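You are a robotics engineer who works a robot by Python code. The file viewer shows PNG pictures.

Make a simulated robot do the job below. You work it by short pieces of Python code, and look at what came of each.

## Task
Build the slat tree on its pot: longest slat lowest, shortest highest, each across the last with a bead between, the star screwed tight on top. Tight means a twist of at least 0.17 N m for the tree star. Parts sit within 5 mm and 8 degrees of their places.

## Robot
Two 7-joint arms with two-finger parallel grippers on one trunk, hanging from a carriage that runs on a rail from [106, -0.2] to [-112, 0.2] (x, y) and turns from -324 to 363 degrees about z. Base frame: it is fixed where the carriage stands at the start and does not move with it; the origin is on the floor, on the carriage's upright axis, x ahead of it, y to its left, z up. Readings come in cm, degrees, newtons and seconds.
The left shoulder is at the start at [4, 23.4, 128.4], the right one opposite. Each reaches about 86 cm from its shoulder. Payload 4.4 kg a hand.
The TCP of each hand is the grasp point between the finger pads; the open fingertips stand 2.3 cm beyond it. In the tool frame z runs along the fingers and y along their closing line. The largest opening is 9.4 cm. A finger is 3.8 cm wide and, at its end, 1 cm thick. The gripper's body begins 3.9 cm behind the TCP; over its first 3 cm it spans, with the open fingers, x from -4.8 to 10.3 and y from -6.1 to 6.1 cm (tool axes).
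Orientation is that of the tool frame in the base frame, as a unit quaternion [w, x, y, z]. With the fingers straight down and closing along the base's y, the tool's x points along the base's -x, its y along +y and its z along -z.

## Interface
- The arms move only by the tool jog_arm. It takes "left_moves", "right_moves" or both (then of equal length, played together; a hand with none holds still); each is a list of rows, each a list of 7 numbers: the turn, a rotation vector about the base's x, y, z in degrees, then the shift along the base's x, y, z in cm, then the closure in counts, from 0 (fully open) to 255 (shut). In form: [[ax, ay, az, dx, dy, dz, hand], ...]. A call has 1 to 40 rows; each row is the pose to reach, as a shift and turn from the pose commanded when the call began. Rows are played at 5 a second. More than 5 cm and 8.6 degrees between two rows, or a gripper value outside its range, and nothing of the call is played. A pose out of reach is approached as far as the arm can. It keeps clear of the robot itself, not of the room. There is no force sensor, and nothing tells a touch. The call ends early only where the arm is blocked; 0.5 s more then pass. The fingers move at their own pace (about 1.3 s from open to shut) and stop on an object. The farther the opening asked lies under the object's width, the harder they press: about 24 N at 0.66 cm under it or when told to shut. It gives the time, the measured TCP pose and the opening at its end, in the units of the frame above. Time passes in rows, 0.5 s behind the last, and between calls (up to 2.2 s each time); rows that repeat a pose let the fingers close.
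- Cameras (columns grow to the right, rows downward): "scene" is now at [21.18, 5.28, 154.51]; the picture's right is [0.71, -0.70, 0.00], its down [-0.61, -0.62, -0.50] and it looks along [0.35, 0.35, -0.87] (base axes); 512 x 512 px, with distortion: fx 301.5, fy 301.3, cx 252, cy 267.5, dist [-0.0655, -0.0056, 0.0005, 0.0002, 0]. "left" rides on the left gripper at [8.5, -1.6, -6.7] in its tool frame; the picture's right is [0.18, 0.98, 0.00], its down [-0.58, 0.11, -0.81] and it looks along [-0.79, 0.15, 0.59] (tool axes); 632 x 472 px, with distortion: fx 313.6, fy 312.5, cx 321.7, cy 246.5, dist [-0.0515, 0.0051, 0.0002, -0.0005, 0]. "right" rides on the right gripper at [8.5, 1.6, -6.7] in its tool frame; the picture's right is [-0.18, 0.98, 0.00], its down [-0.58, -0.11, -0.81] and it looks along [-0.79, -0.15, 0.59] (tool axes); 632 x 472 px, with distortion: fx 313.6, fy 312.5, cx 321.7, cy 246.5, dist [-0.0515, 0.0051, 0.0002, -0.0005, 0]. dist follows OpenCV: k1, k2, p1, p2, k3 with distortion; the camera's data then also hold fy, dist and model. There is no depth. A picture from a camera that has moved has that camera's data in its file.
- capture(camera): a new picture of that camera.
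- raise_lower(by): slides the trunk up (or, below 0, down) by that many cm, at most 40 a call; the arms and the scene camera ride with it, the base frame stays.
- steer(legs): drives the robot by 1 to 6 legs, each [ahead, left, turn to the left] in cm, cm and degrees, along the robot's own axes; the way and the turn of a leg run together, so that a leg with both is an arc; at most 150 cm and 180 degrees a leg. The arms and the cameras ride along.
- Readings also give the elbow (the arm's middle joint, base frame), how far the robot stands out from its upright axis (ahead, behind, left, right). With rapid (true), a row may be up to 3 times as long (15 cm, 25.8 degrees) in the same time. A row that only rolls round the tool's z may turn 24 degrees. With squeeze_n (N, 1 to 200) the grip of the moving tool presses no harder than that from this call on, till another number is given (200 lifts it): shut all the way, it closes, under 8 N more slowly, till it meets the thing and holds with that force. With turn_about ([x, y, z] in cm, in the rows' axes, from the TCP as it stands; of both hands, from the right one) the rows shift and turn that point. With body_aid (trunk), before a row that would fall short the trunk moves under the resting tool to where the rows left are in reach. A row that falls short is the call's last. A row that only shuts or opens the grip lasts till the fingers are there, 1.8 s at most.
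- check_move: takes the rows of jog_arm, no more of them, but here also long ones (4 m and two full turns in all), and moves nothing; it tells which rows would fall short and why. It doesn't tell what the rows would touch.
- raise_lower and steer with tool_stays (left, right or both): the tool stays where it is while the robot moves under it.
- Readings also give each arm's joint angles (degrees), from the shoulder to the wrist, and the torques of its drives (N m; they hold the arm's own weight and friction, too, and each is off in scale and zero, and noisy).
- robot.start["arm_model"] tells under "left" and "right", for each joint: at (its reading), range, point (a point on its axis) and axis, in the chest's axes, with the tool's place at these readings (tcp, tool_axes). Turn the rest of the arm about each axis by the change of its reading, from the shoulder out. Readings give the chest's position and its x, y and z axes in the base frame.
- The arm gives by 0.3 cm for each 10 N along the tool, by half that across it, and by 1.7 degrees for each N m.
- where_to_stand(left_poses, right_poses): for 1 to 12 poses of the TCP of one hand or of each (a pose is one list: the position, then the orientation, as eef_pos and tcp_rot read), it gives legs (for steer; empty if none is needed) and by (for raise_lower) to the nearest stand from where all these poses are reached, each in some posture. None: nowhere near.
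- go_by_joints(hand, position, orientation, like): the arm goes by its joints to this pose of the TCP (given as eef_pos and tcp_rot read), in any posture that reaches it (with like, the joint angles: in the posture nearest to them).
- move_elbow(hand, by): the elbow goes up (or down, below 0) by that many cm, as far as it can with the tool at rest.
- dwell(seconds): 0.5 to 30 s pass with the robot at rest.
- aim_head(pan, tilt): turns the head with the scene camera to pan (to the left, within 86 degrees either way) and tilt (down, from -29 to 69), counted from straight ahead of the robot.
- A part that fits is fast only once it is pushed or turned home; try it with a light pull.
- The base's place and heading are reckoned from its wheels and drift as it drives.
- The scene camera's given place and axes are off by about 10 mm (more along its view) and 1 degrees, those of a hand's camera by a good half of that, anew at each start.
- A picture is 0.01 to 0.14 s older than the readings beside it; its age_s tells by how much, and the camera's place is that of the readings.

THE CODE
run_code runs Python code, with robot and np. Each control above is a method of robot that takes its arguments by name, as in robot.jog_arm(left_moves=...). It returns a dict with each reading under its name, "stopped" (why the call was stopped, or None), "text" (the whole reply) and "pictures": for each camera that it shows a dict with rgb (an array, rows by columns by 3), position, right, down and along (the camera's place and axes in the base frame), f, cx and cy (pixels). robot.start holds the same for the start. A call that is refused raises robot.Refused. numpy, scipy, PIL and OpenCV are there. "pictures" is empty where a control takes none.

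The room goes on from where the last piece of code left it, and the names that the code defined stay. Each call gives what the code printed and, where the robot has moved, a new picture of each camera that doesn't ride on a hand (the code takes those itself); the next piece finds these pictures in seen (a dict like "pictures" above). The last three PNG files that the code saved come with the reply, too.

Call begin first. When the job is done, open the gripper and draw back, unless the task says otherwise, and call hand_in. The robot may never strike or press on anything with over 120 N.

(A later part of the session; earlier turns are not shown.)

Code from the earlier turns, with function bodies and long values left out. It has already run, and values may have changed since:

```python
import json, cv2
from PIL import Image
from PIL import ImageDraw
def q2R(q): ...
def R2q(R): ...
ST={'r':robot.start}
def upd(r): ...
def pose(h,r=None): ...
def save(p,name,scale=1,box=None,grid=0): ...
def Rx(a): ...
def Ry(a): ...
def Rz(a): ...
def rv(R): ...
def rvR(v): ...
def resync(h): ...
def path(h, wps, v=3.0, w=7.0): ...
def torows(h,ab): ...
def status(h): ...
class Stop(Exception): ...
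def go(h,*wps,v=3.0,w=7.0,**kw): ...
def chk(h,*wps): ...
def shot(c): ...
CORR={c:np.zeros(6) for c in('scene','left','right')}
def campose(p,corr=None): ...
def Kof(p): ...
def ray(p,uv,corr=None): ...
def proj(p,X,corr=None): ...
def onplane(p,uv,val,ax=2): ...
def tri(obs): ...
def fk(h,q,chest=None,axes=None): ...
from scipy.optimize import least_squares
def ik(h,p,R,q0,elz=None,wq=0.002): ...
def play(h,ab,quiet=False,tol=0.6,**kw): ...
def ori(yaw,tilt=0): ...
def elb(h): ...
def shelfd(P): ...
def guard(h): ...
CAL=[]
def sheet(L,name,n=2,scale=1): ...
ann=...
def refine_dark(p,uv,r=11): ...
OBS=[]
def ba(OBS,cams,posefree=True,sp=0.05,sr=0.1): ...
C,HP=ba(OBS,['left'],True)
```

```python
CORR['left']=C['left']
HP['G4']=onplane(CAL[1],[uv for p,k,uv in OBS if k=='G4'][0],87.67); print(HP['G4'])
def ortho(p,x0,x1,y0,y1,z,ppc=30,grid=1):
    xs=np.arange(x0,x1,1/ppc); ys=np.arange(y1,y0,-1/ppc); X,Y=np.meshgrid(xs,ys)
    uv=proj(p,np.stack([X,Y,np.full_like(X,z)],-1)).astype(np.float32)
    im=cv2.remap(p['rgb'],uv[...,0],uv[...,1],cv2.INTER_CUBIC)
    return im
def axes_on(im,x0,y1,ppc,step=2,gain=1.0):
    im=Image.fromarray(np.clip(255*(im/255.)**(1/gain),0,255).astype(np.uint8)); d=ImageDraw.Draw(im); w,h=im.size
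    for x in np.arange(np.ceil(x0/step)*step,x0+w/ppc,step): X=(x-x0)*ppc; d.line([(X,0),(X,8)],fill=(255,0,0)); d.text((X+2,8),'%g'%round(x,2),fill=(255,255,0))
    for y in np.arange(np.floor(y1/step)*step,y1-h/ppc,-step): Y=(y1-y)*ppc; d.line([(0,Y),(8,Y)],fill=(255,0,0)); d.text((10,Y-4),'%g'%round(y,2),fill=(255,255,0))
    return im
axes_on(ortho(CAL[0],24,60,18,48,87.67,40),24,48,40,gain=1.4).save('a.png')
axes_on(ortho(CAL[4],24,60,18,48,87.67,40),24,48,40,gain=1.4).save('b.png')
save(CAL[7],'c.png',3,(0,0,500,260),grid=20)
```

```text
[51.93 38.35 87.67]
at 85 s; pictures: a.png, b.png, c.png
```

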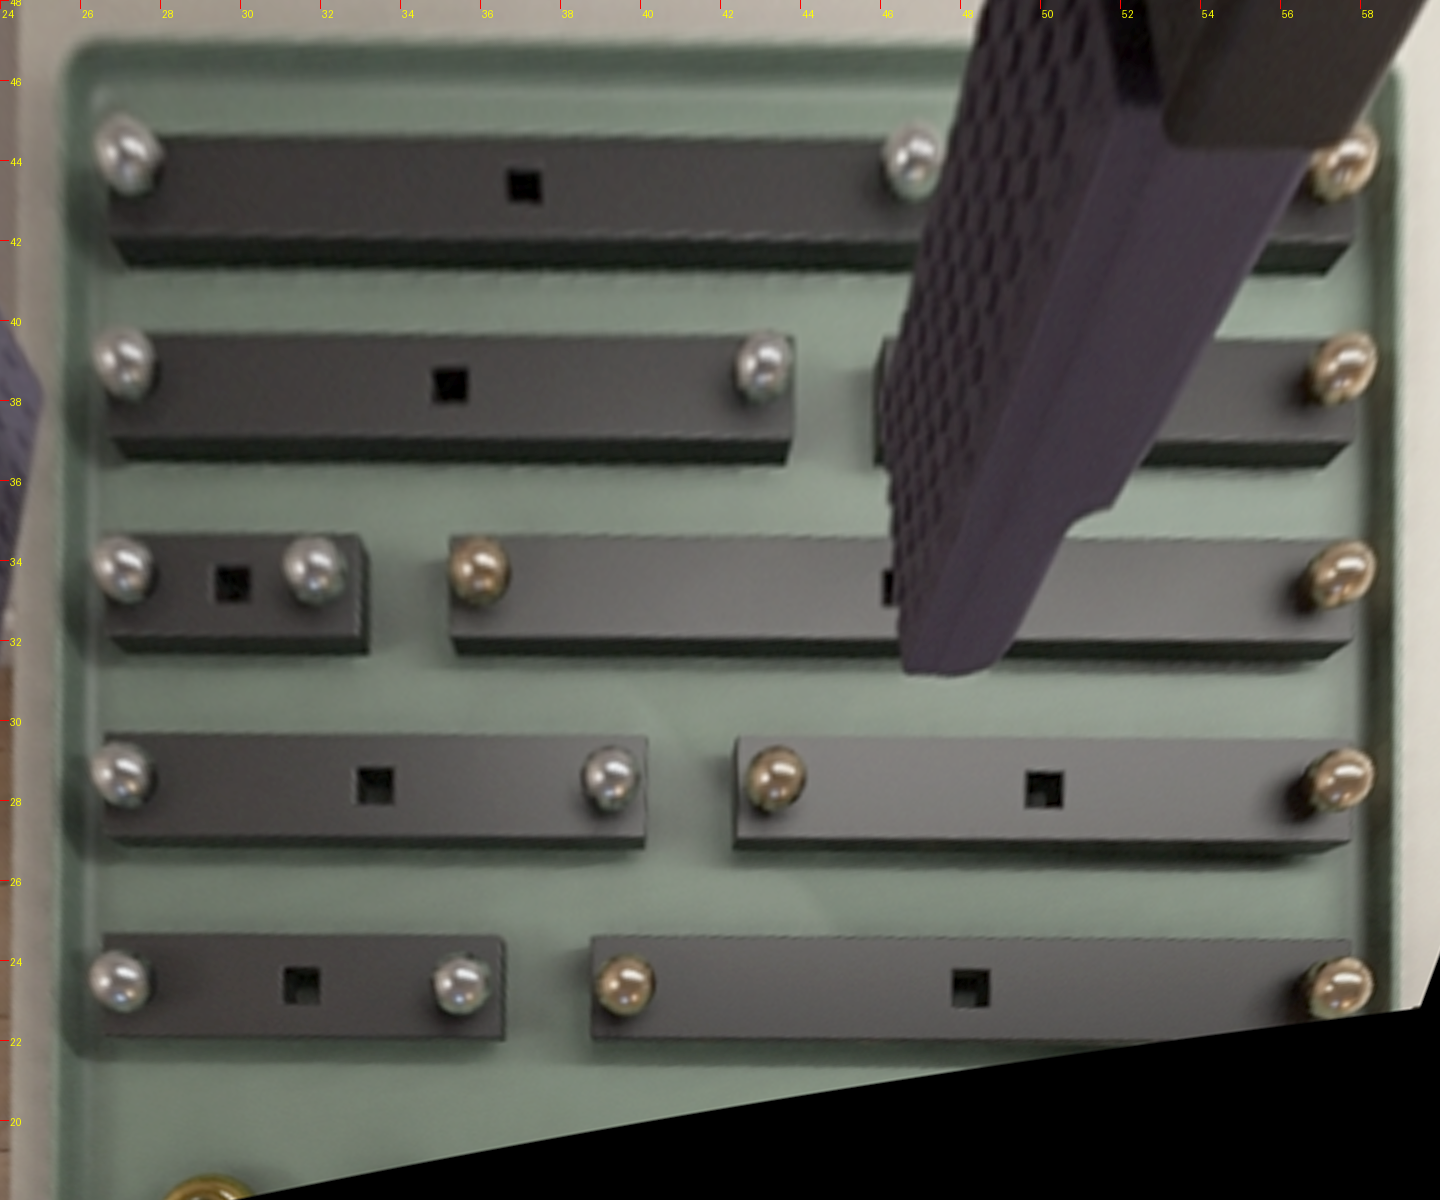

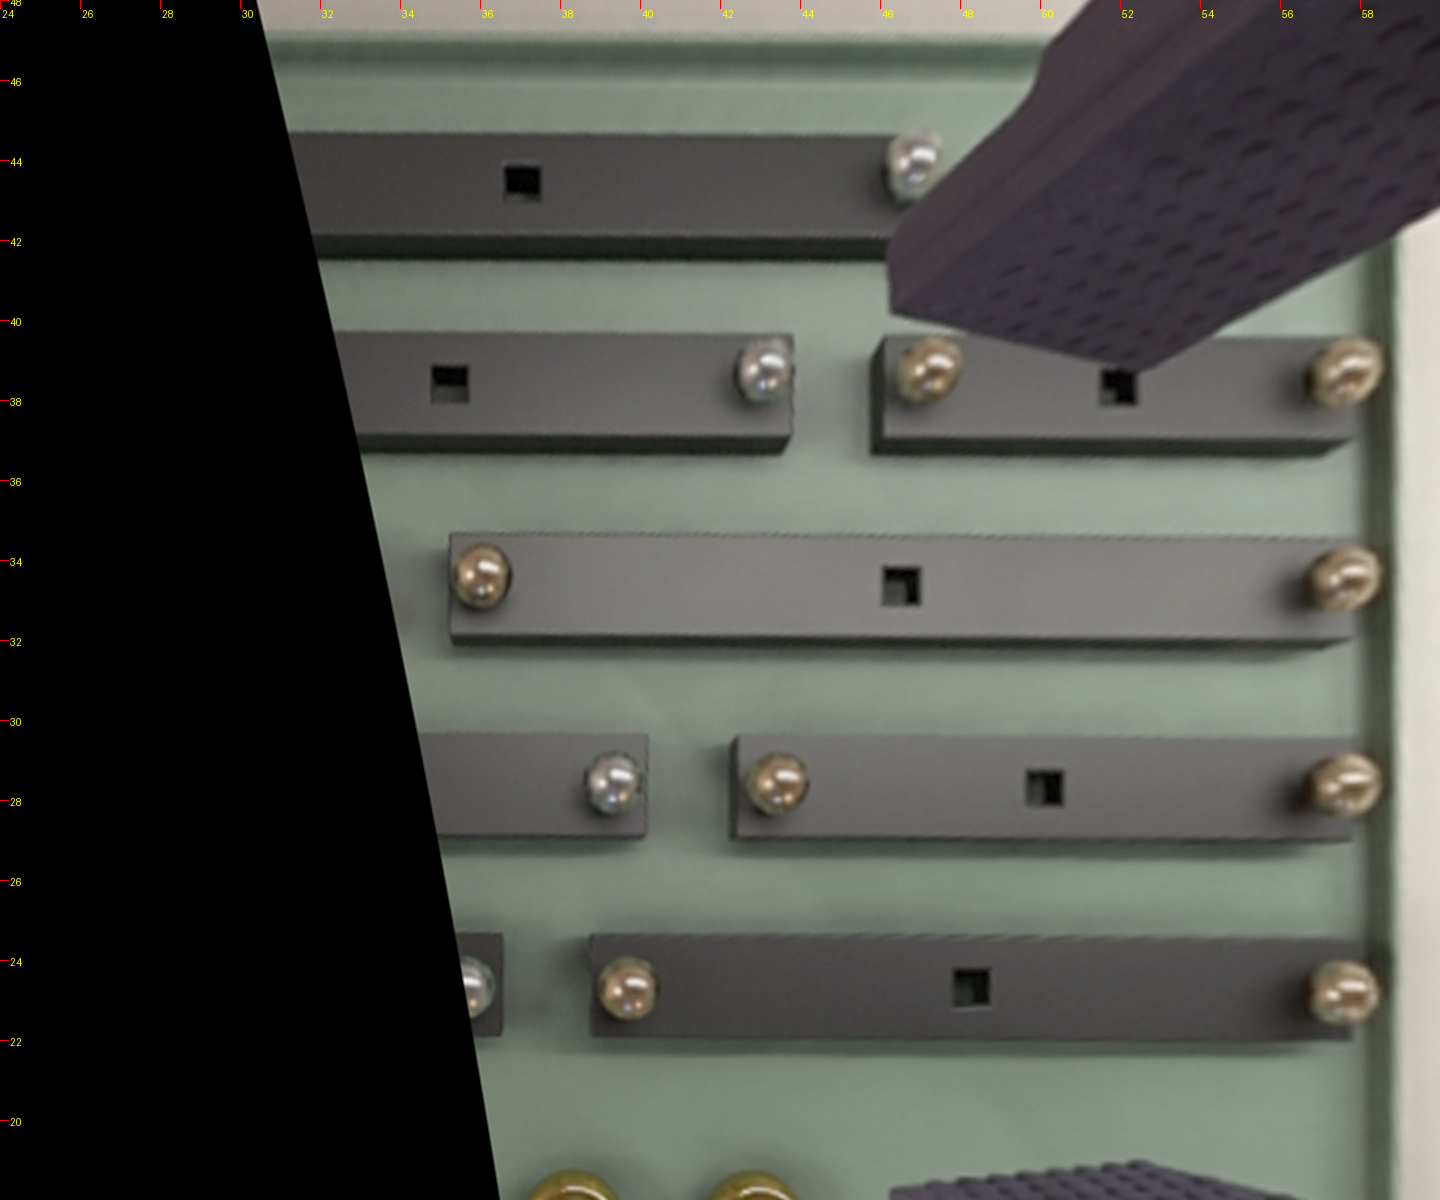

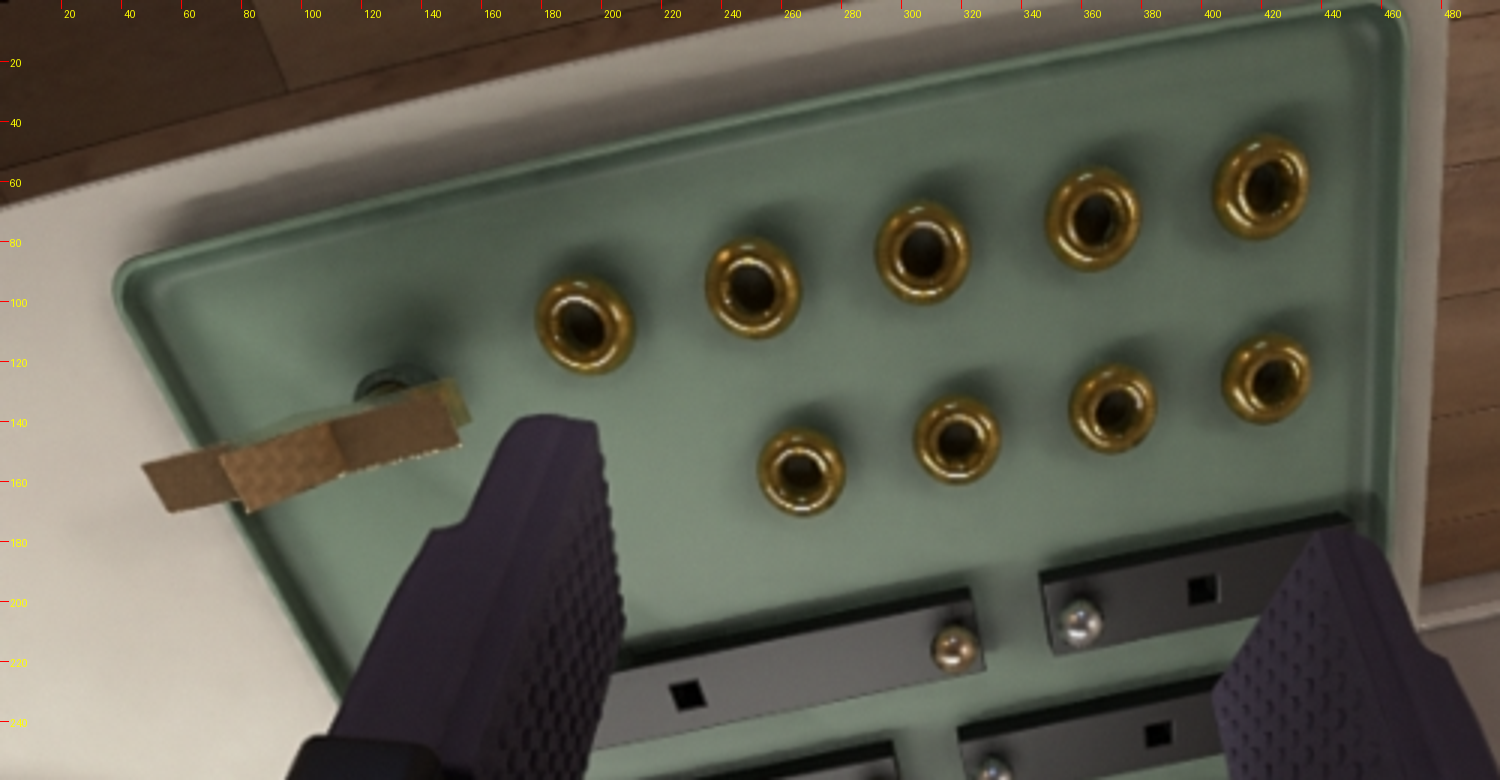

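```python
ORDER=['G3','S5','G1','S4','G2','S2','G4','S1','G5','S3']
LEN=dict(zip(ORDER,np.linspace(22.6,6.4,10)))
RODV=[]
go('left',((48,24,110),ori(30,0)))
go('left',((62,27,112),ori(10,-20))); guard('left'); RODV.append(shot('left'))
go('left',((64,27,123),ori(10,-15))); guard('left'); RODV.append(shot('left'))
go('left',((72,22,123),ori(60,-10))); guard('left'); RODV.append(shot('left'))
sheet(RODV,'a.png',2,1.3)
```

```text
left p=[ 48.07  23.89 109.9 ] err=[ 0.07 -0.11 -0.1 ] rerr=[ 0.03 -0.11  0.02] gap=9.42 j=[59.0, 29.2, -98.6, 133.6, 54.0, -91.9, 31.2] el=[15.45, 22.14, 126.83] t=87.1
left p=[ 61.94  26.99 111.8 ] err=[-0.06 -0.01 -0.2 ] rerr=[ 0.   -0.23  0.01] gap=9.42 j=[57.7, 14.2, -95.2, 124.9, 51.5, -77.7, 15.5] el=[23.74, 26.37, 124.92] t=88.6
left p=[ 63.85  26.89 122.85] err=[-0.15 -0.11 -0.15] rerr=[ 0.19  0.02 -0.03] gap=9.42 j=[68.2, 5.5, -85.9, 128.2, 67.3, -91.0, 24.3] el=[28.5, 31.75, 131.13] t=89.8
SHORT t: 91.5
left_eef_pos: [70.86, 22.75, 122.96]
left_tcp_rot: [0.083, -0.451, 0.888, 0.04]
left_finger_gap: 9.42
left_joint angles: [71.6, -12.4, -92.1, 123.0, 65.1, -99.8, 81.5]
left_joint torques: [9.67, -3.36, 9.11, 2.56, -0.24, 0.04, -0.17]
left_elbow: [39.78, 33.63, 133.26]
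left hand out of reach, approached as far as the arm can: row 8 (row 8: the arm would meet the robot's body; short by 1.2 cm and 7.0 degrees)
right_eef_pos: [104.87, 27.75, 112.09]
right_tcp_rot: [0.0, 0.794, -0.608, 0.0]
right_finger_gap: 9.38
right_joint angles: [126.2, 139.6, -136.0, 135.1, 57.0, -95.5, 4.4]
right_joint torques: [-5.95, -7.83, 5.57, 3.82, -0.16, -0.01, 0.06]
right_elbow: [113.28, -3.67, 126.83]
left joints allow a turn about the tool's z of: [260.0, 0.0]
trunk travel left (down, up): [-66.5, 10.5]
robot x, y, heading: [61.59, -0.24, 104.7]
stands out: [46.2, 23.2, 30.3, 57.4]
chest position: [61.42, -0.15, 144.66]
chest axes: [[-0.2519, 0.9677, -0.0001], [-0.9677, -0.2519, -0.0001], [-0.0002, 0.0, 1.0]]
head pan, tilt: [-20.0, 68.8]
left p=[ 70.86  22.75 122.96] err=[-1.14  0.75 -0.04] rerr=[ 0.36 -0.49 -6.17] gap=9.42 j=[71.6, -12.4, -92.1, 123.0, 65.1, -99.8, 81.5] el=[39.78, 33.63, 133.26] t=91.5
Traceback (most recent call last):
  File "code22", line 8, in <module>
    go('left',((72,22,123),ori(60,-10))); guard('left'); RODV.append(shot('left'))
    ~~^^^^^^^^^^^^^^^^^^^^^^^^^^^^^^^^^^
  File "code3", line 40, in go
    def go(h,*wps,v=3.0,w=7.0,**kw): return play(h,path(h,wps,v,w),**kw)
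                                            ~~~~^^^^^^^^^^^^^^^^^^^^^^^^
  File "code11", line 10, in play
    print('SHORT',r['text']); print(status(h)); raise Stop('short')
                                                ^^^^^^^^^^^^^^^^^^^
Stop: short
at 92 s; pictures: scene
```

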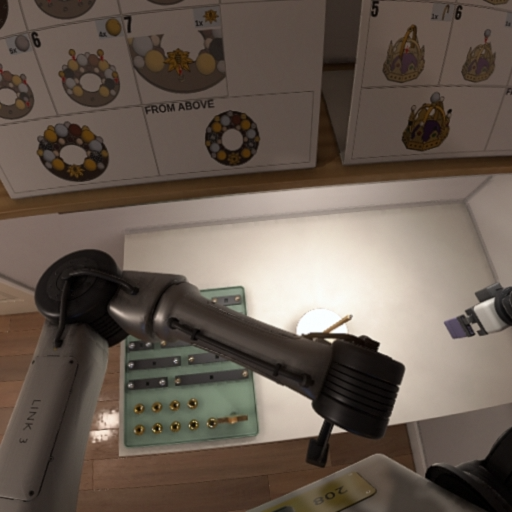

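```python
resync('left'); RODV.append(shot('left'))
sheet(RODV,'a.png',2,1.3)
```

```text
at 92 s; pictures: a.png
```

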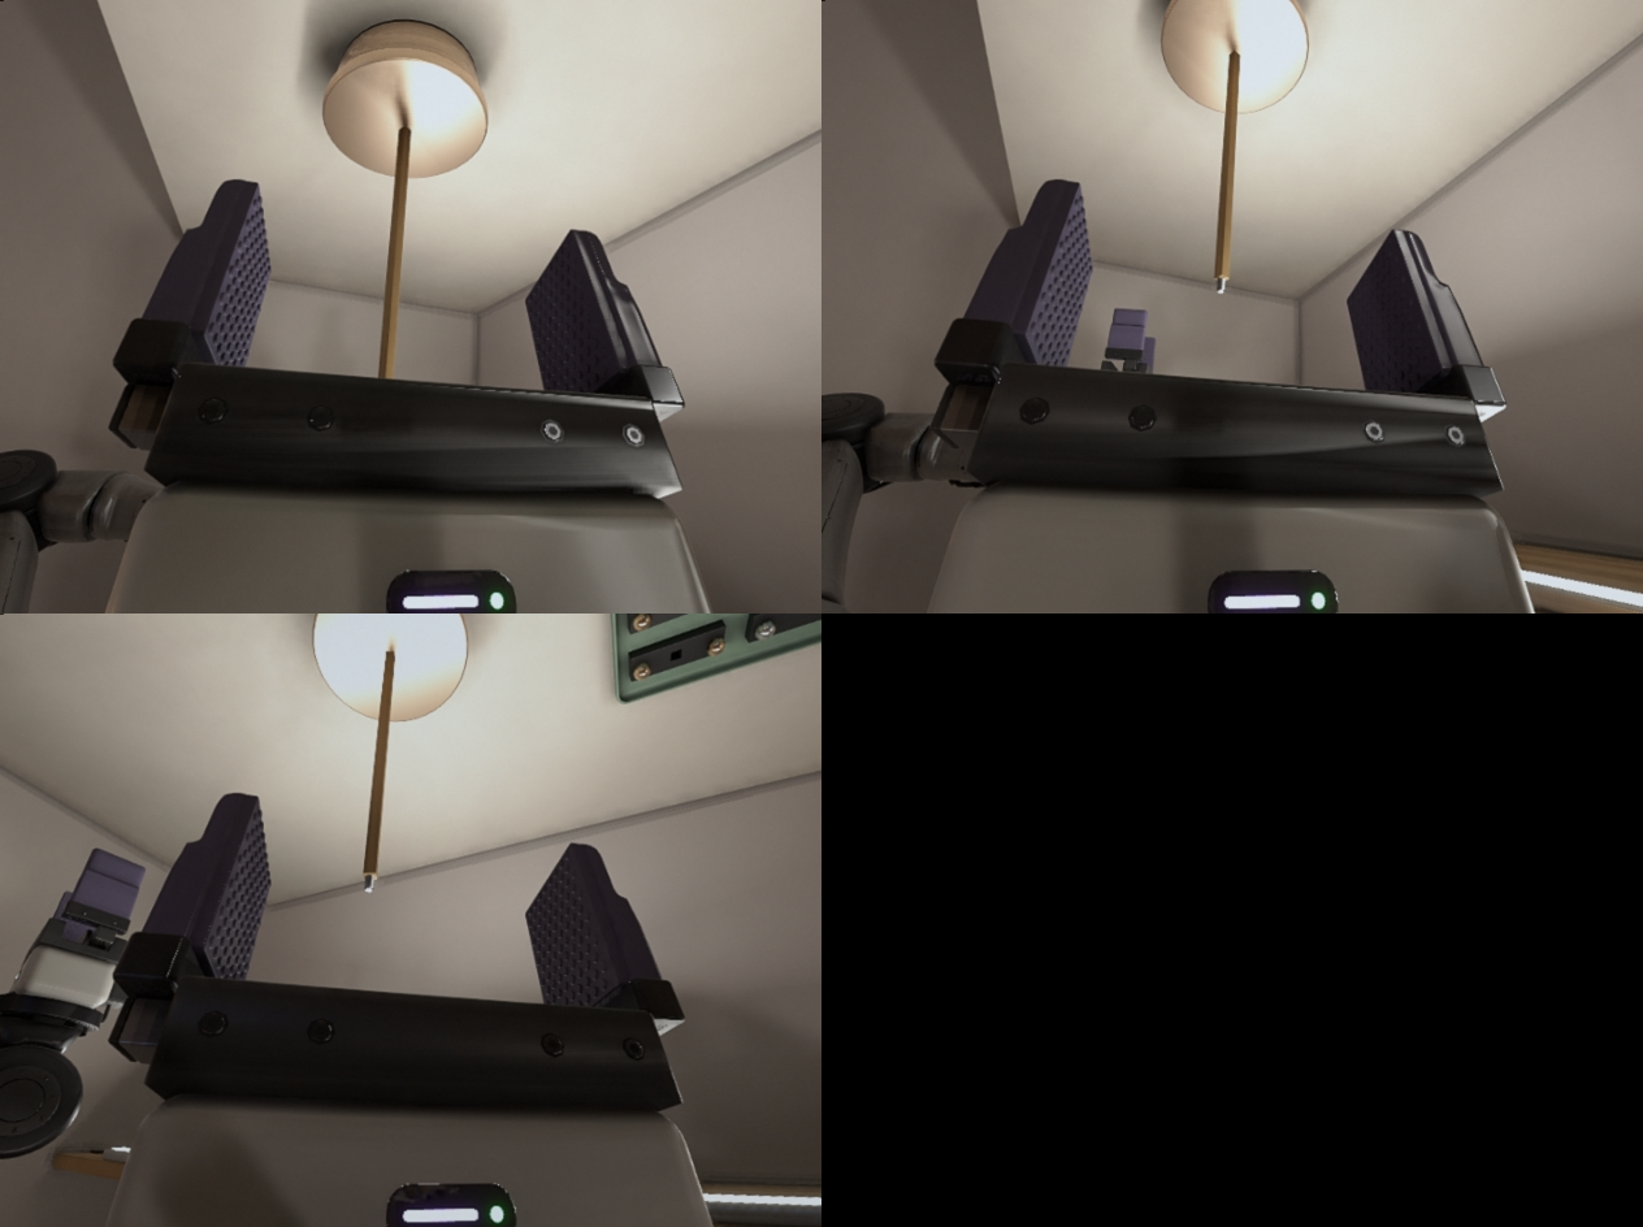

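```python
def S(x,y,i,sc=1.3): return ((x+.5)/sc-.5-632*(i%2),(y+.5)/sc-.5-472*(i//2))
T,e=tri([(RODV[1],S(1221,291,1)),(RODV[2],S(368,889,2))]); print('tip',T,e)
B,e=tri([(RODV[0],S(405,130,0)),(RODV[1],S(1234,56,1)),(RODV[2],S(390,654,2))]); print('base',B,e)
print(chk('left',((T[0]-1,T[1],T[2]+4),ori(45,0)),(None,ori(90)),(None,ori(0)),(None,ori(-45))))
```

```text
tip [ 78.2   30.85 115.58] [0.05 0.06]
base [78.09 30.69 90.99] [0.08 0.77 0.76]
every row is in reach
at 92 s; pictures: scene
```

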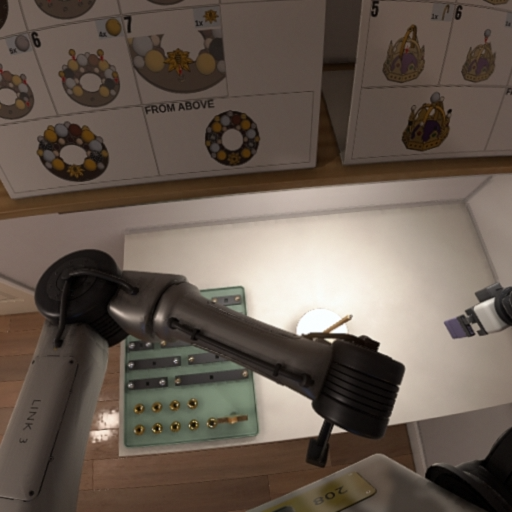

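```python
go('left',((76,30,122),ori(60,0))); guard('left')
RV2=[]
for yw in (90,45,0):
    go('left',((78.2,30.85,118),ori(yw,0))); guard('left'); RV2.append(shot('left'))
def crop(p,X,r=40,s=6,gain=1.0):
    u,v=proj(p,X) if len(X)==3 else X
    x0,y0=int(round(u))-r,int(round(v))-r
    im=Image.fromarray(np.clip(255*(p['rgb']/255.)**(1/gain),0,255).astype(np.uint8)).crop((x0,y0,x0+2*r,y0+2*r)).resize((2*r*s,2*r*s),Image.BICUBIC)
    d=ImageDraw.Draw(im)
    for x in range((x0//10+1)*10,x0+2*r,10): X_=(x-x0+.5)*s; d.line([(X_,0),(X_,8)],fill=(255,0,0)); d.text((X_+2,8),str(x),fill=(255,255,0))
    for y in range((y0//10+1)*10,y0+2*r,10): Y=(y-y0+.5)*s; d.line([(0,Y),(8,Y)],fill=(255,0,0)); d.text((10,Y-4),str(y),fill=(255,255,0))
    im.info['o']=(x0,y0,s); return im
sheet([crop(p,T-[0,0,1],30,9,1.3) for p in RV2],'a.png',3)
save(RV2[0],'b.png',2)
```

```text
left p=[ 76.12  29.85 121.99] err=[ 0.12 -0.15 -0.01] rerr=[-0.06  0.1  -0.1 ] gap=9.42 j=[71.3, -18.7, -88.9, 98.7, 73.4, -99.5, 71.0] el=[43.95, 33.06, 133.82] t=92.6
left p=[ 78.24  30.73 118.05] err=[ 0.04 -0.12  0.05] rerr=[ 0.32 -0.   -0.32] gap=9.42 j=[65.1, -21.1, -90.8, 92.0, 66.7, -98.8, 96.5] el=[45.71, 31.76, 130.6] t=93.9
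left p=[ 78.28  30.7  118.05] err=[ 0.08 -0.15  0.05] rerr=[ 0.24 -0.27 -0.33] gap=9.42 j=[69.7, -21.3, -94.3, 91.9, 71.0, -93.6, 53.2] el=[45.64, 32.61, 132.84] t=95.9
left p=[ 78.19  30.8  118.09] err=[-0.01 -0.05  0.09] rerr=[-0.   -0.34 -0.57] gap=9.42 j=[74.2, -21.5, -97.1, 92.0, 75.2, -89.1, 9.4] el=[45.44, 33.37, 135.47] t=97.6
at 98 s; pictures: scene, a.png, b.png
```

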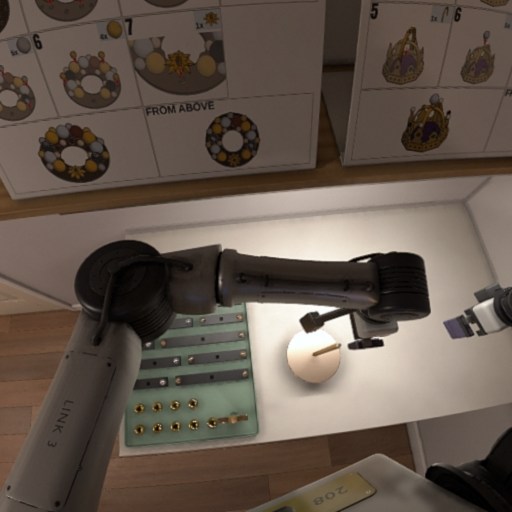

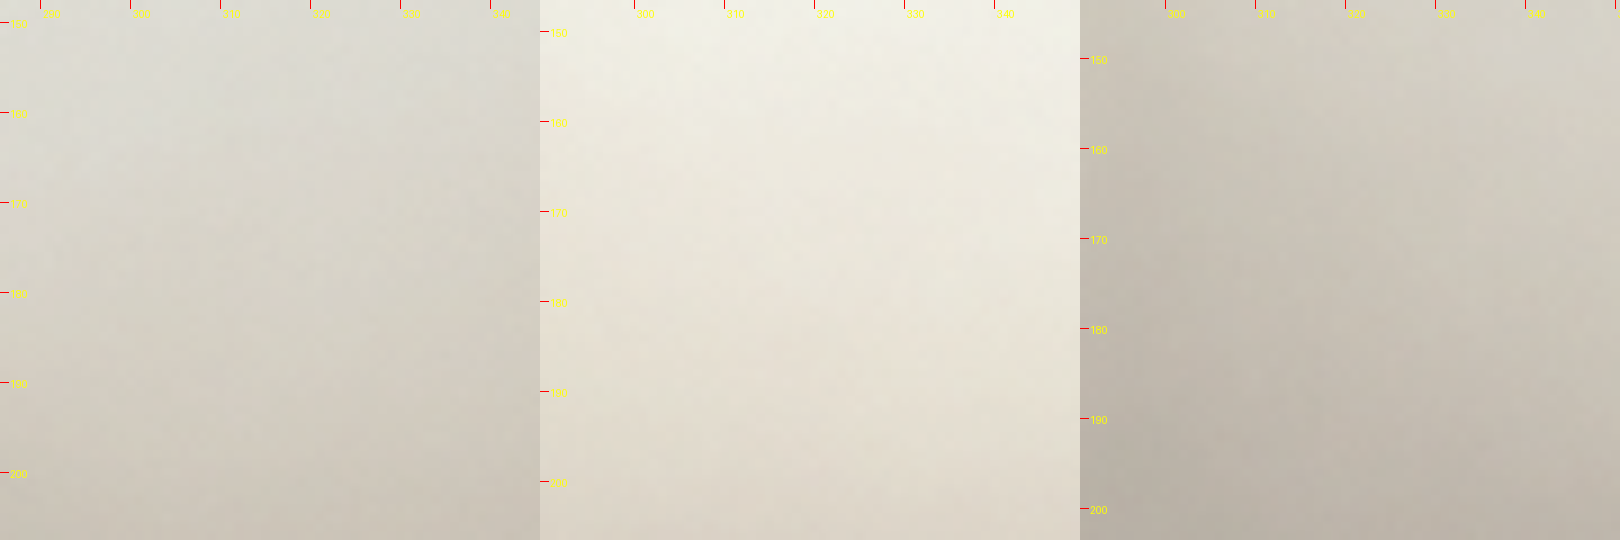

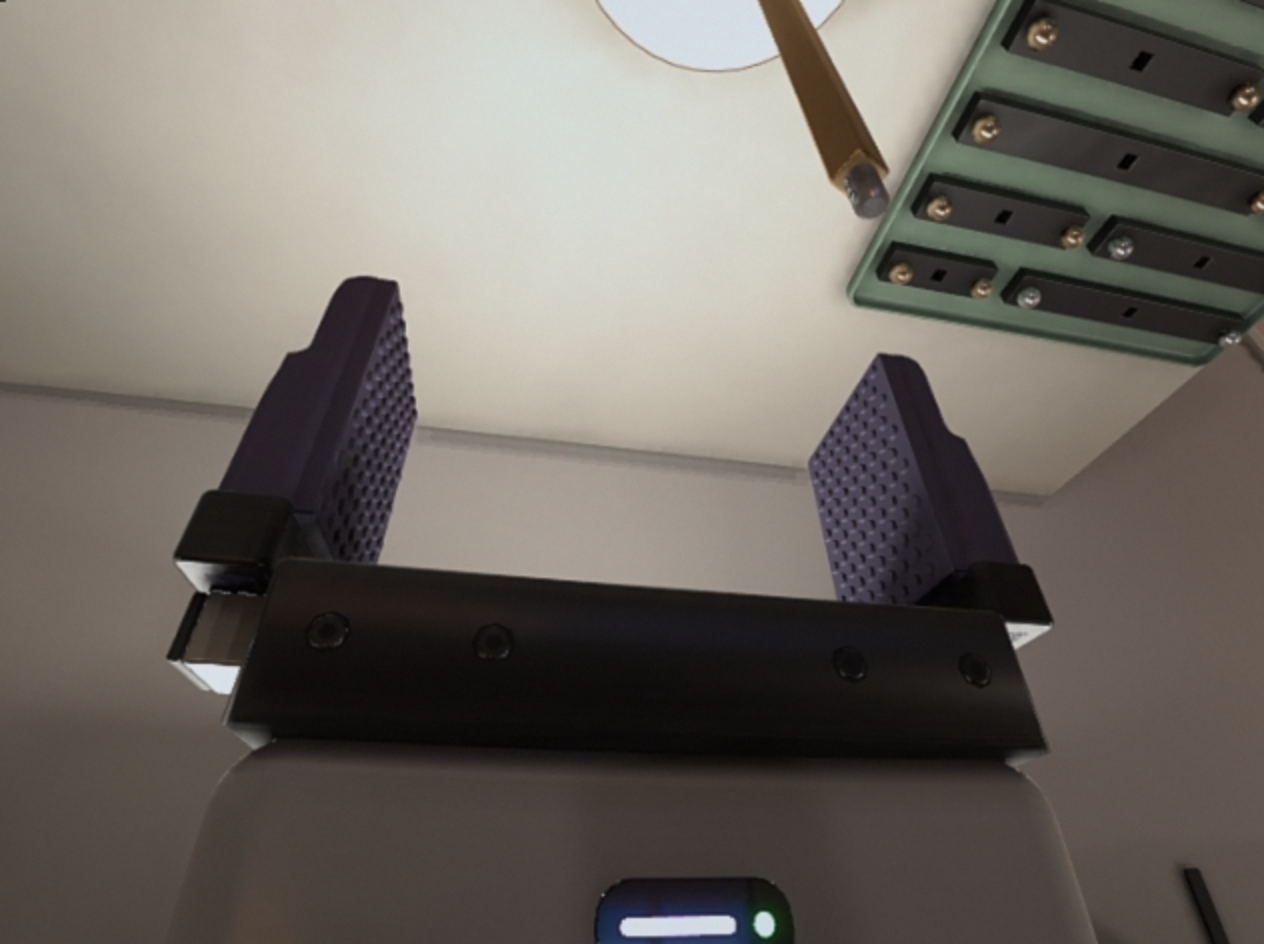

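```python
sheet(RV2,'a.png',2,1.3)
sc=shot('scene'); save(sc,'b.png',3,(100,250,480,480),grid=20)
for p in RV2: print(p['read']['t'],p['read']['chest position'],p['read']['robot x, y, heading'])
```

```text
93.9 [61.41, -0.15, 144.67] [61.59, -0.24, 104.7]
95.9 [61.39, -0.07, 144.98] [61.59, -0.24, 104.7]
97.6 [61.39, -0.08, 144.98] [61.59, -0.24, 104.7]
at 98 s; pictures: a.png, b.png
```

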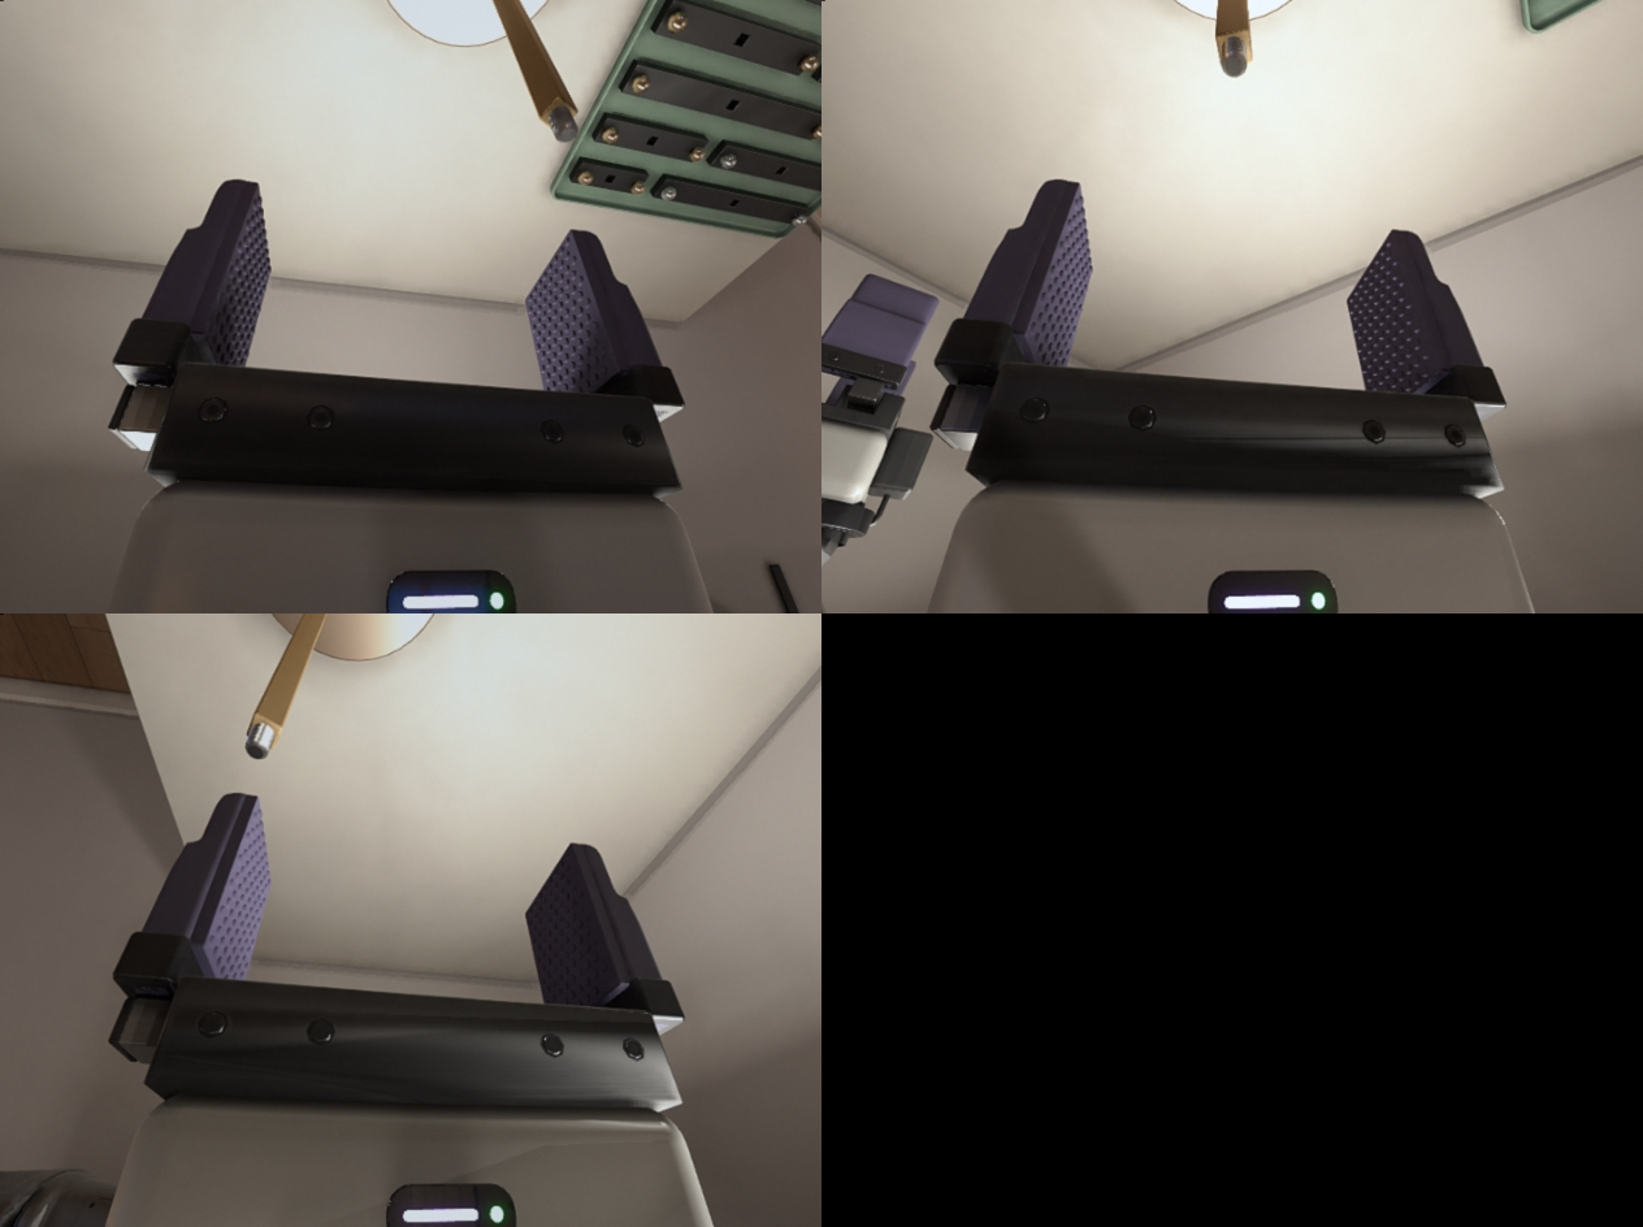

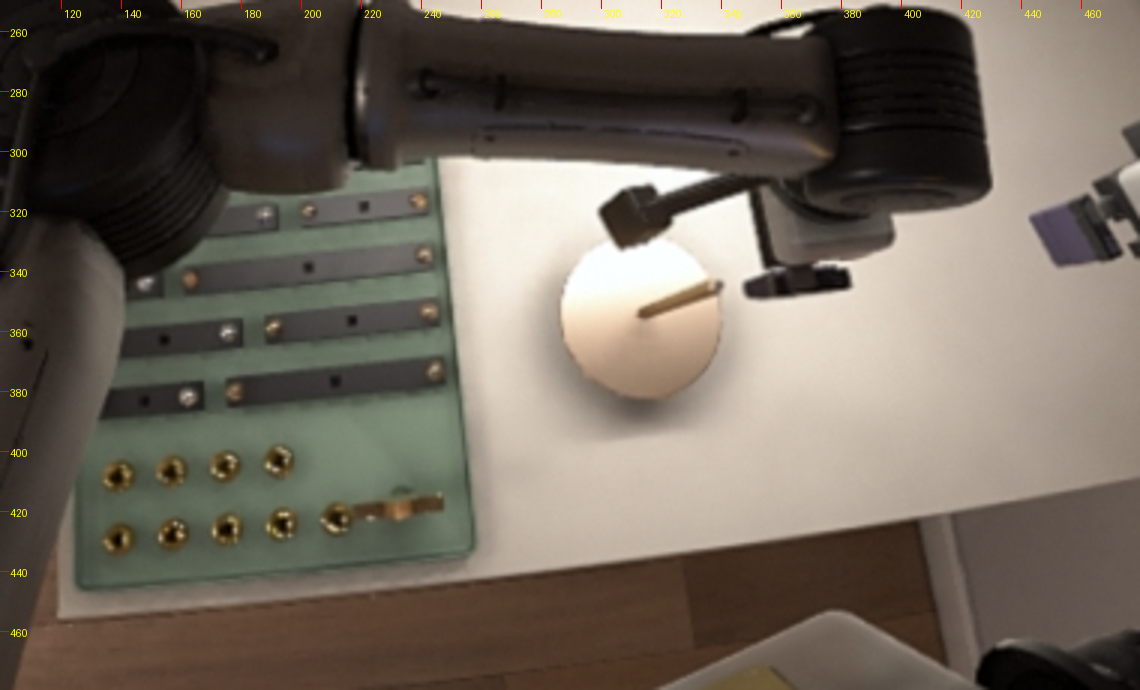

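```python
T0=T.copy()
T,e=tri([(RV2[0],S(566,133,0)),(RV2[1],S(1234,69,1)),(RV2[2],S(258,751,2))]); print('tip',T,e,T-T0)
sheet([crop(p,T-[0,0,0.8],30,9,1.3) for p in RV2],'a.png',3)
go('left',((78.2,30.85,122),None))
```

```text
tip [ 74.97  25.94 115.56] [1.95 1.54 0.67] [-3.23 -4.91 -0.02]
left p=[ 78.17  30.59 122.15] err=[-0.03 -0.26  0.15] rerr=[-0.   -0.34 -0.23] gap=9.42 j=[77.2, -21.7, -92.6, 93.7, 78.2, -92.6, 10.4] el=[45.61, 33.88, 137.31] t=98.4
at 98 s; pictures: scene, a.png
```

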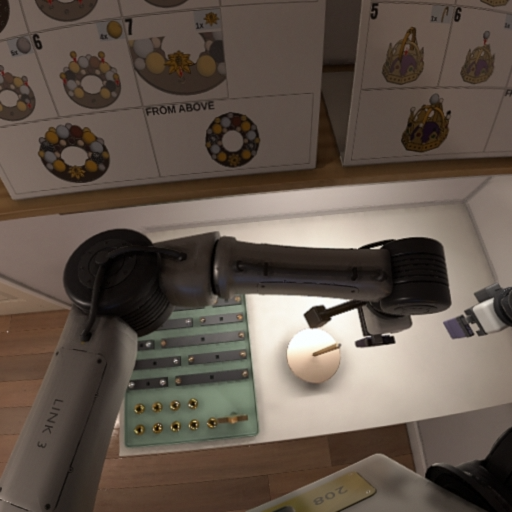

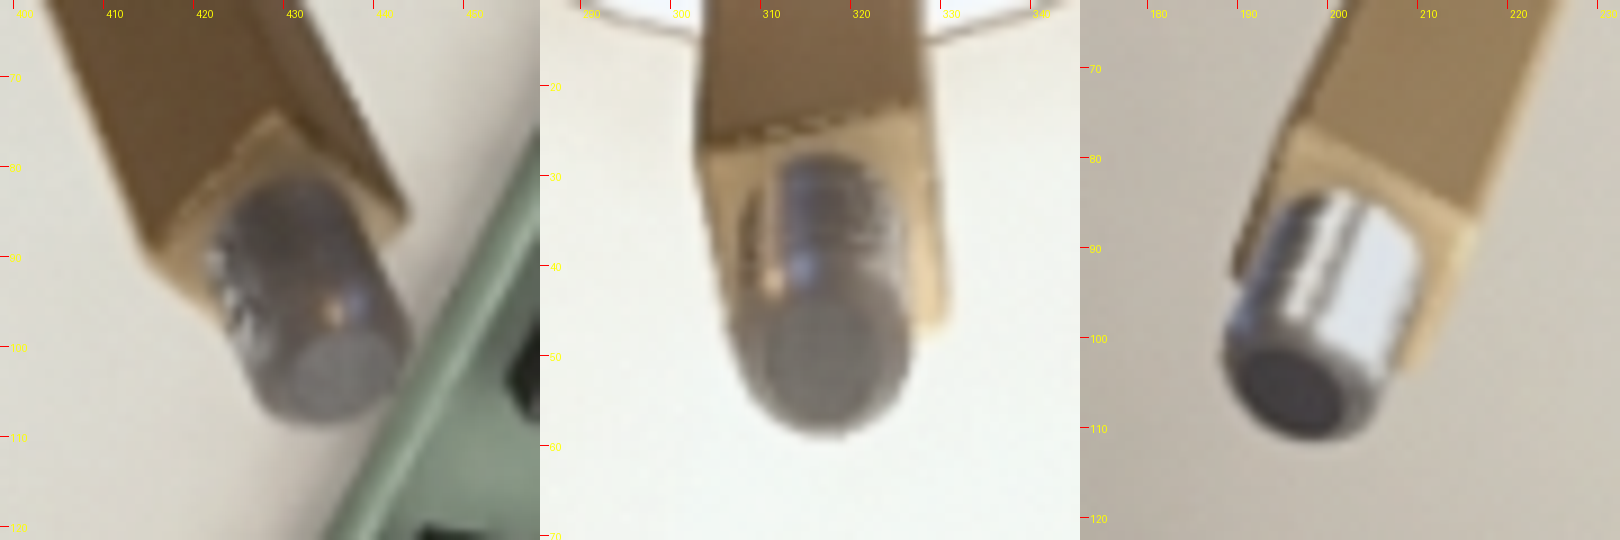

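```python
cs=[[(429.2,74.1),(414.3,89.9),(444.2,85.4)],[(302.8,27.3),(328,22.1),(331.1,46.6)],[(196.2,76),(216.8,87.1),(210.3,104.1),(189.4,93)]]
for p,c in zip(RV2,cs): print([onplane(p,uv,114.6)[:2] for uv in c])
O2=[(RV2[0],'tip',(436.8,102.9)),(RV2[1],'tip',(316.7,50.7)),(RV2[2],'tip',(195.9,106))]
for k in ['G5','G4','G2','G3','S4','S5']:
    uv=proj(RV2[0],HP[k]); u2=refine_dark(RV2[0],uv,6); print(k,uv,u2-uv); O2.append((RV2[0],k,u2))
C,HP2=ba(OBS+[(p,k,np.array(uv)) for p,k,uv in O2],['left'],True)
for k,v in HP2.items(): print(k,v)
```

```text
[array([75.18, 25.42]), array([75.46, 26.05]), array([74.47, 25.69])]
[array([75.13, 25.43]), array([74.41, 25.76]), array([74.72, 26.41])]
[array([74.46, 25.73]), array([74.76, 26.42]), array([75.47, 26.13]), array([75.14, 25.41])]
G5 [470.08 136.92] [-1.22  0.31]
G4 [502.94 107.7 ] [-1.67  0.32]
G2 [572.41  29.33] [-2.07  0.73]
G3 [564.91  79.91] [-1.86  0.39]
S4 [602.5  130.37] [-2.25  0.4 ]
S5 [565.55 155.63] [-1.03  0.01]
rms px 0.11863659590491152
left [-0.46  0.87  0.45 -0.05  0.16 -1.59] sd [0.13 0.11 0.12 0.05 0.15 0.15]
[[-0.04  0.04 -0.06  0.01  0.02 -0.02]
 [-0.01 -0.02 -0.01 -0.    0.   -0.03]
 [ 0.   -0.03  0.05  0.01 -0.    0.03]
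 [-0.01  0.04  0.    0.02  0.01  0.01]
 [-0.   -0.02  0.01  0.01  0.    0.01]
 [ 0.09 -0.07  0.01 -0.01 -0.05 -0.02]
 [-0.05 -0.01 -0.04 -0.03  0.02  0.03]
 [ 0.03  0.01 -0.    0.   -0.01 -0.  ]
 [-0.01  0.06  0.04  0.    0.02 -0.01]
 [ 0.01 -0.   -0.   -0.   -0.01 -0.  ]
 [ 0.01 -0.01 -0.   -0.01 -0.01 -0.01]]
G1 [48.29 23.34 87.65]
G2 [50.12 28.33 87.65]
G3 [46.54 33.39 87.65]
G4 [51.95 38.4  87.64]
G5 [53.77 43.41 87.66]
S1 [31.51 23.36 87.67]
S2 [33.34 28.38 87.66]
S3 [29.74 33.43 87.65]
S4 [35.18 38.44 87.64]
S5 [37.01 43.44 87.67]
tip [ 74.95  25.85 115.66]
at 98 s; pictures: none, as the robot has not moved
```

```python
CORR['left']=C['left']; HP.update({k:v for k,v in HP2.items() if k!='tip'}); T=HP2['tip'].copy()
sheet([crop(p,T0-[0,0,1.2],18,14,1.3) for p in RODV[1:]]+[crop(RODV[0],B+[0,0,1],18,14,1.3)],'a.png',3)
for p in RODV: o,_=campose(p); print('view az',np.degrees(np.arctan2(*(T0-o)[[1,0]])))
def toolpose(p): return pose(p['cam'],p['read'])
def t2w(p,X):
    P,R=toolpose(p); return np.asarray(X,float)@R.T+P
def overlay(p,pts,s=3,box=(0,0,632,472),gain=1.4,lines=()):
    im=Image.fromarray(np.clip(255*(p['rgb']/255.)**(1/gain),0,255).astype(np.uint8)).crop(box); im=im.resize((int(im.size[0]*s),int(im.size[1]*s)),Image.BICUBIC); d=ImageDraw.Draw(im)
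    f=lambda X:[tuple((uv-np.array(box[:2])+.5)*s) for uv in proj(p,np.array(X,float).reshape(-1,3))]
    if len(pts):
        for x,y in f(pts): d.ellipse([x-2,y-2,x+2,y+2],fill=(255,0,0))
    for i,L in enumerate(lines): d.line(f(L),fill=[(0,255,0),(255,0,255),(0,200,255),(255,255,0)][i%4])
    return im
p=RV2[1]
overlay(p,t2w(p,[(x,y,2.3) for x in(-1.9,1.9) for y in(-5.7,-4.71,4.71,5.7)]),3,(100,110,520,310)).save('b.png')
o,_=campose(CAL[0]); print('cam',o,'thick',(42.15-41.3)*(o[2]-87.67)/(41.3-o[1]) if 0 else (o[2]-87.67)*((42.15-o[1])/(41.32-o[1])-1))
print(chk('left',((T[0],T[1],122),ori(-24)),((T[0],T[1],112),None),((T[0],T[1],122),None),(None,ori(20)),(None,ori(66)),((T[0],T[1],112),None)))
```

```text
view az 15.736484074226441
view az 16.944501881540905
view az 55.853469353390615
cam [ 39.68  19.71 114.98] thick 1.0488081723181648
every row is in reach
at 98 s; pictures: scene, a.png, b.png
```

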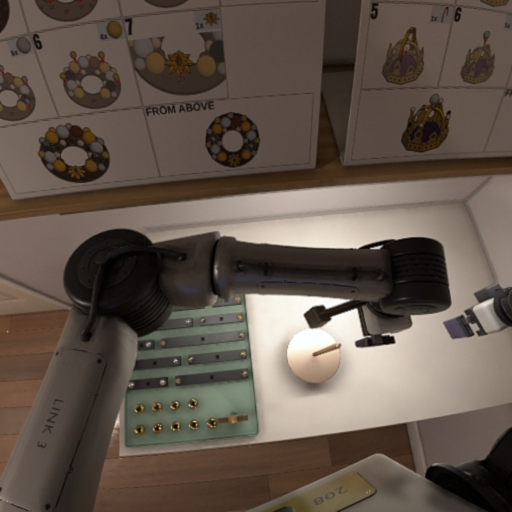

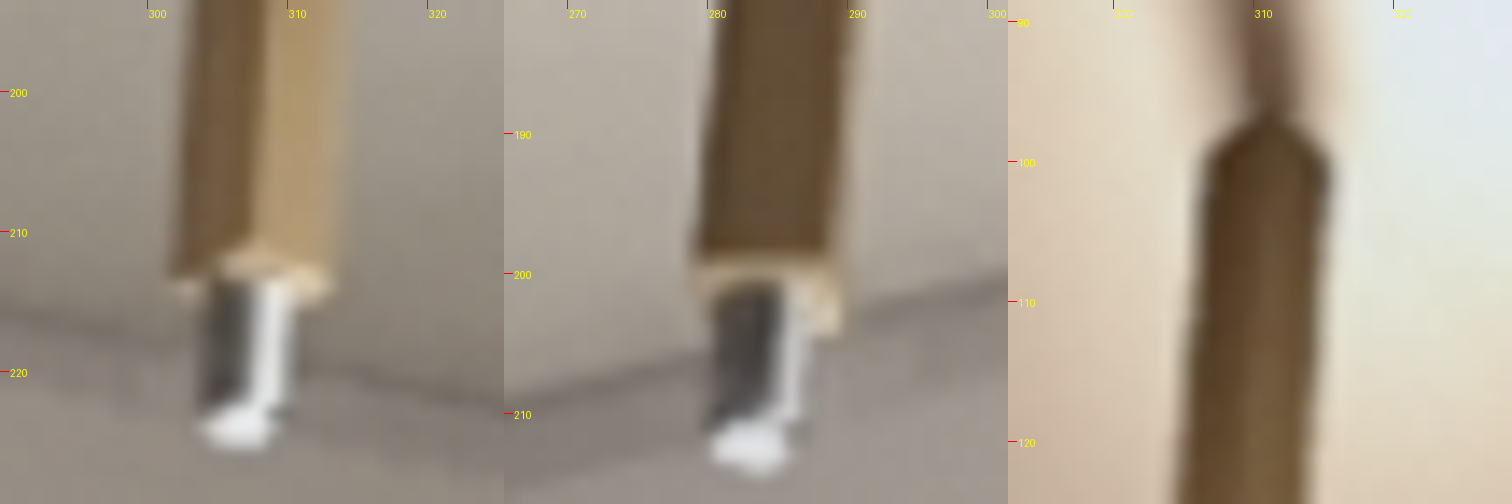

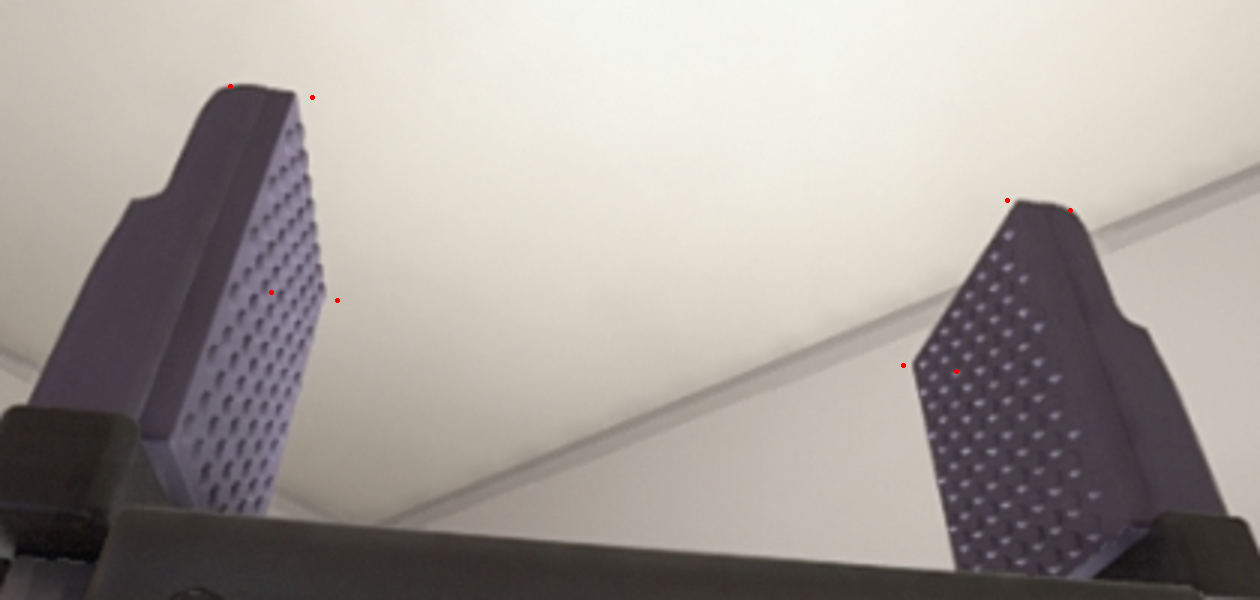

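```python
def cnt(gap): return float(np.clip(255*(1-gap/9.42),0,255))
def grip(h,gap,**kw): return go(h,(None,None,255 if gap<=0 else cnt(gap)),**kw)
go('left',((72,28,124),ori(0)))
FG=[]
for g in (3.6,1.2):
    grip('left',g); FG.append(shot('left'))
ims_=[overlay(p,t2w(p,[(x,y*p['read']['left_finger_gap']/2,2.3) for x in(-1.9,1.9) for y in(-1,1)]),5,(240,130,400,290)) for p in FG]
sheet(ims_,'a.png',2)
qc=np.array(ST['r']['right_joint angles'])
pR=np.array([76.5+12*np.cos(np.radians(21)),28.3+12*np.sin(np.radians(21)),113])
for ez in (125,135,145):
  for qq in ([40,50,-70,110,0,-80,-90],[126,140,-136,110,57,-80,-90]):
    q,e,er,pts=ik('right',pR,ori(201,-80),np.array(qq,float),ez,wq=0.0005); print(q.round(0),round(e,2),round(er,1),pts[3],pts[5])
print(chk('right',((102,30,113),ori(160,-20)),((97,34,113),ori(201,-60)),(pR,ori(201,-80))))
```

```text
left p=[ 72.07  27.86 124.07] err=[ 0.07 -0.14  0.07] rerr=[ 0.11 -0.34 -0.23] gap=9.42 j=[78.4, -13.2, -90.6, 109.1, 79.7, -95.2, 17.0] el=[40.03, 35.09, 137.79] t=99.4
left p=[ 72.08  27.9  124.05] err=[ 0.08 -0.1   0.05] rerr=[-0.   -0.34 -0.23] gap=3.55 j=[78.4, -13.3, -90.6, 109.0, 79.8, -95.2, 16.9] el=[40.03, 35.09, 137.79] t=100.5
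left p=[ 72.08  27.9  124.04] err=[ 0.08 -0.1   0.04] rerr=[-0.   -0.34 -0.23] gap=1.12 j=[78.4, -13.3, -90.7, 109.0, 79.8, -95.2, 16.9] el=[40.03, 35.09, 137.79] t=101.5
[ -31.   54.    7.  110.  132.  -82. -102.] 0.0 0.0 [114.84   9.38 124.9 ] [102.6   38.32 115.81]
[ 149.  147. -147.  118.  118. -100.  -84.] 5.19 10.1 [107.6    2.13 117.53] [106.53  34.64 120.93]
[ -27.   76.  -15.  110.  152.  -66. -122.] 0.0 0.0 [118.52  17.08 134.92] [102.6   38.32 115.81]
[ 149.  147. -147.  118.  118. -100.  -84.] 5.19 10.1 [107.6    2.12 117.53] [106.53  34.64 120.93]
[   9.   85.  -59.  110.  164.  -62. -134.] 0.0 0.0 [118.26  21.51 139.09] [102.6   38.32 115.82]
[ 149.  147. -147.  118.  118. -100.  -84.] 5.19 10.1 [107.6    2.12 117.53] [106.53  34.63 120.93]
every row is in reach
at 102 s; pictures: scene, a.png
```

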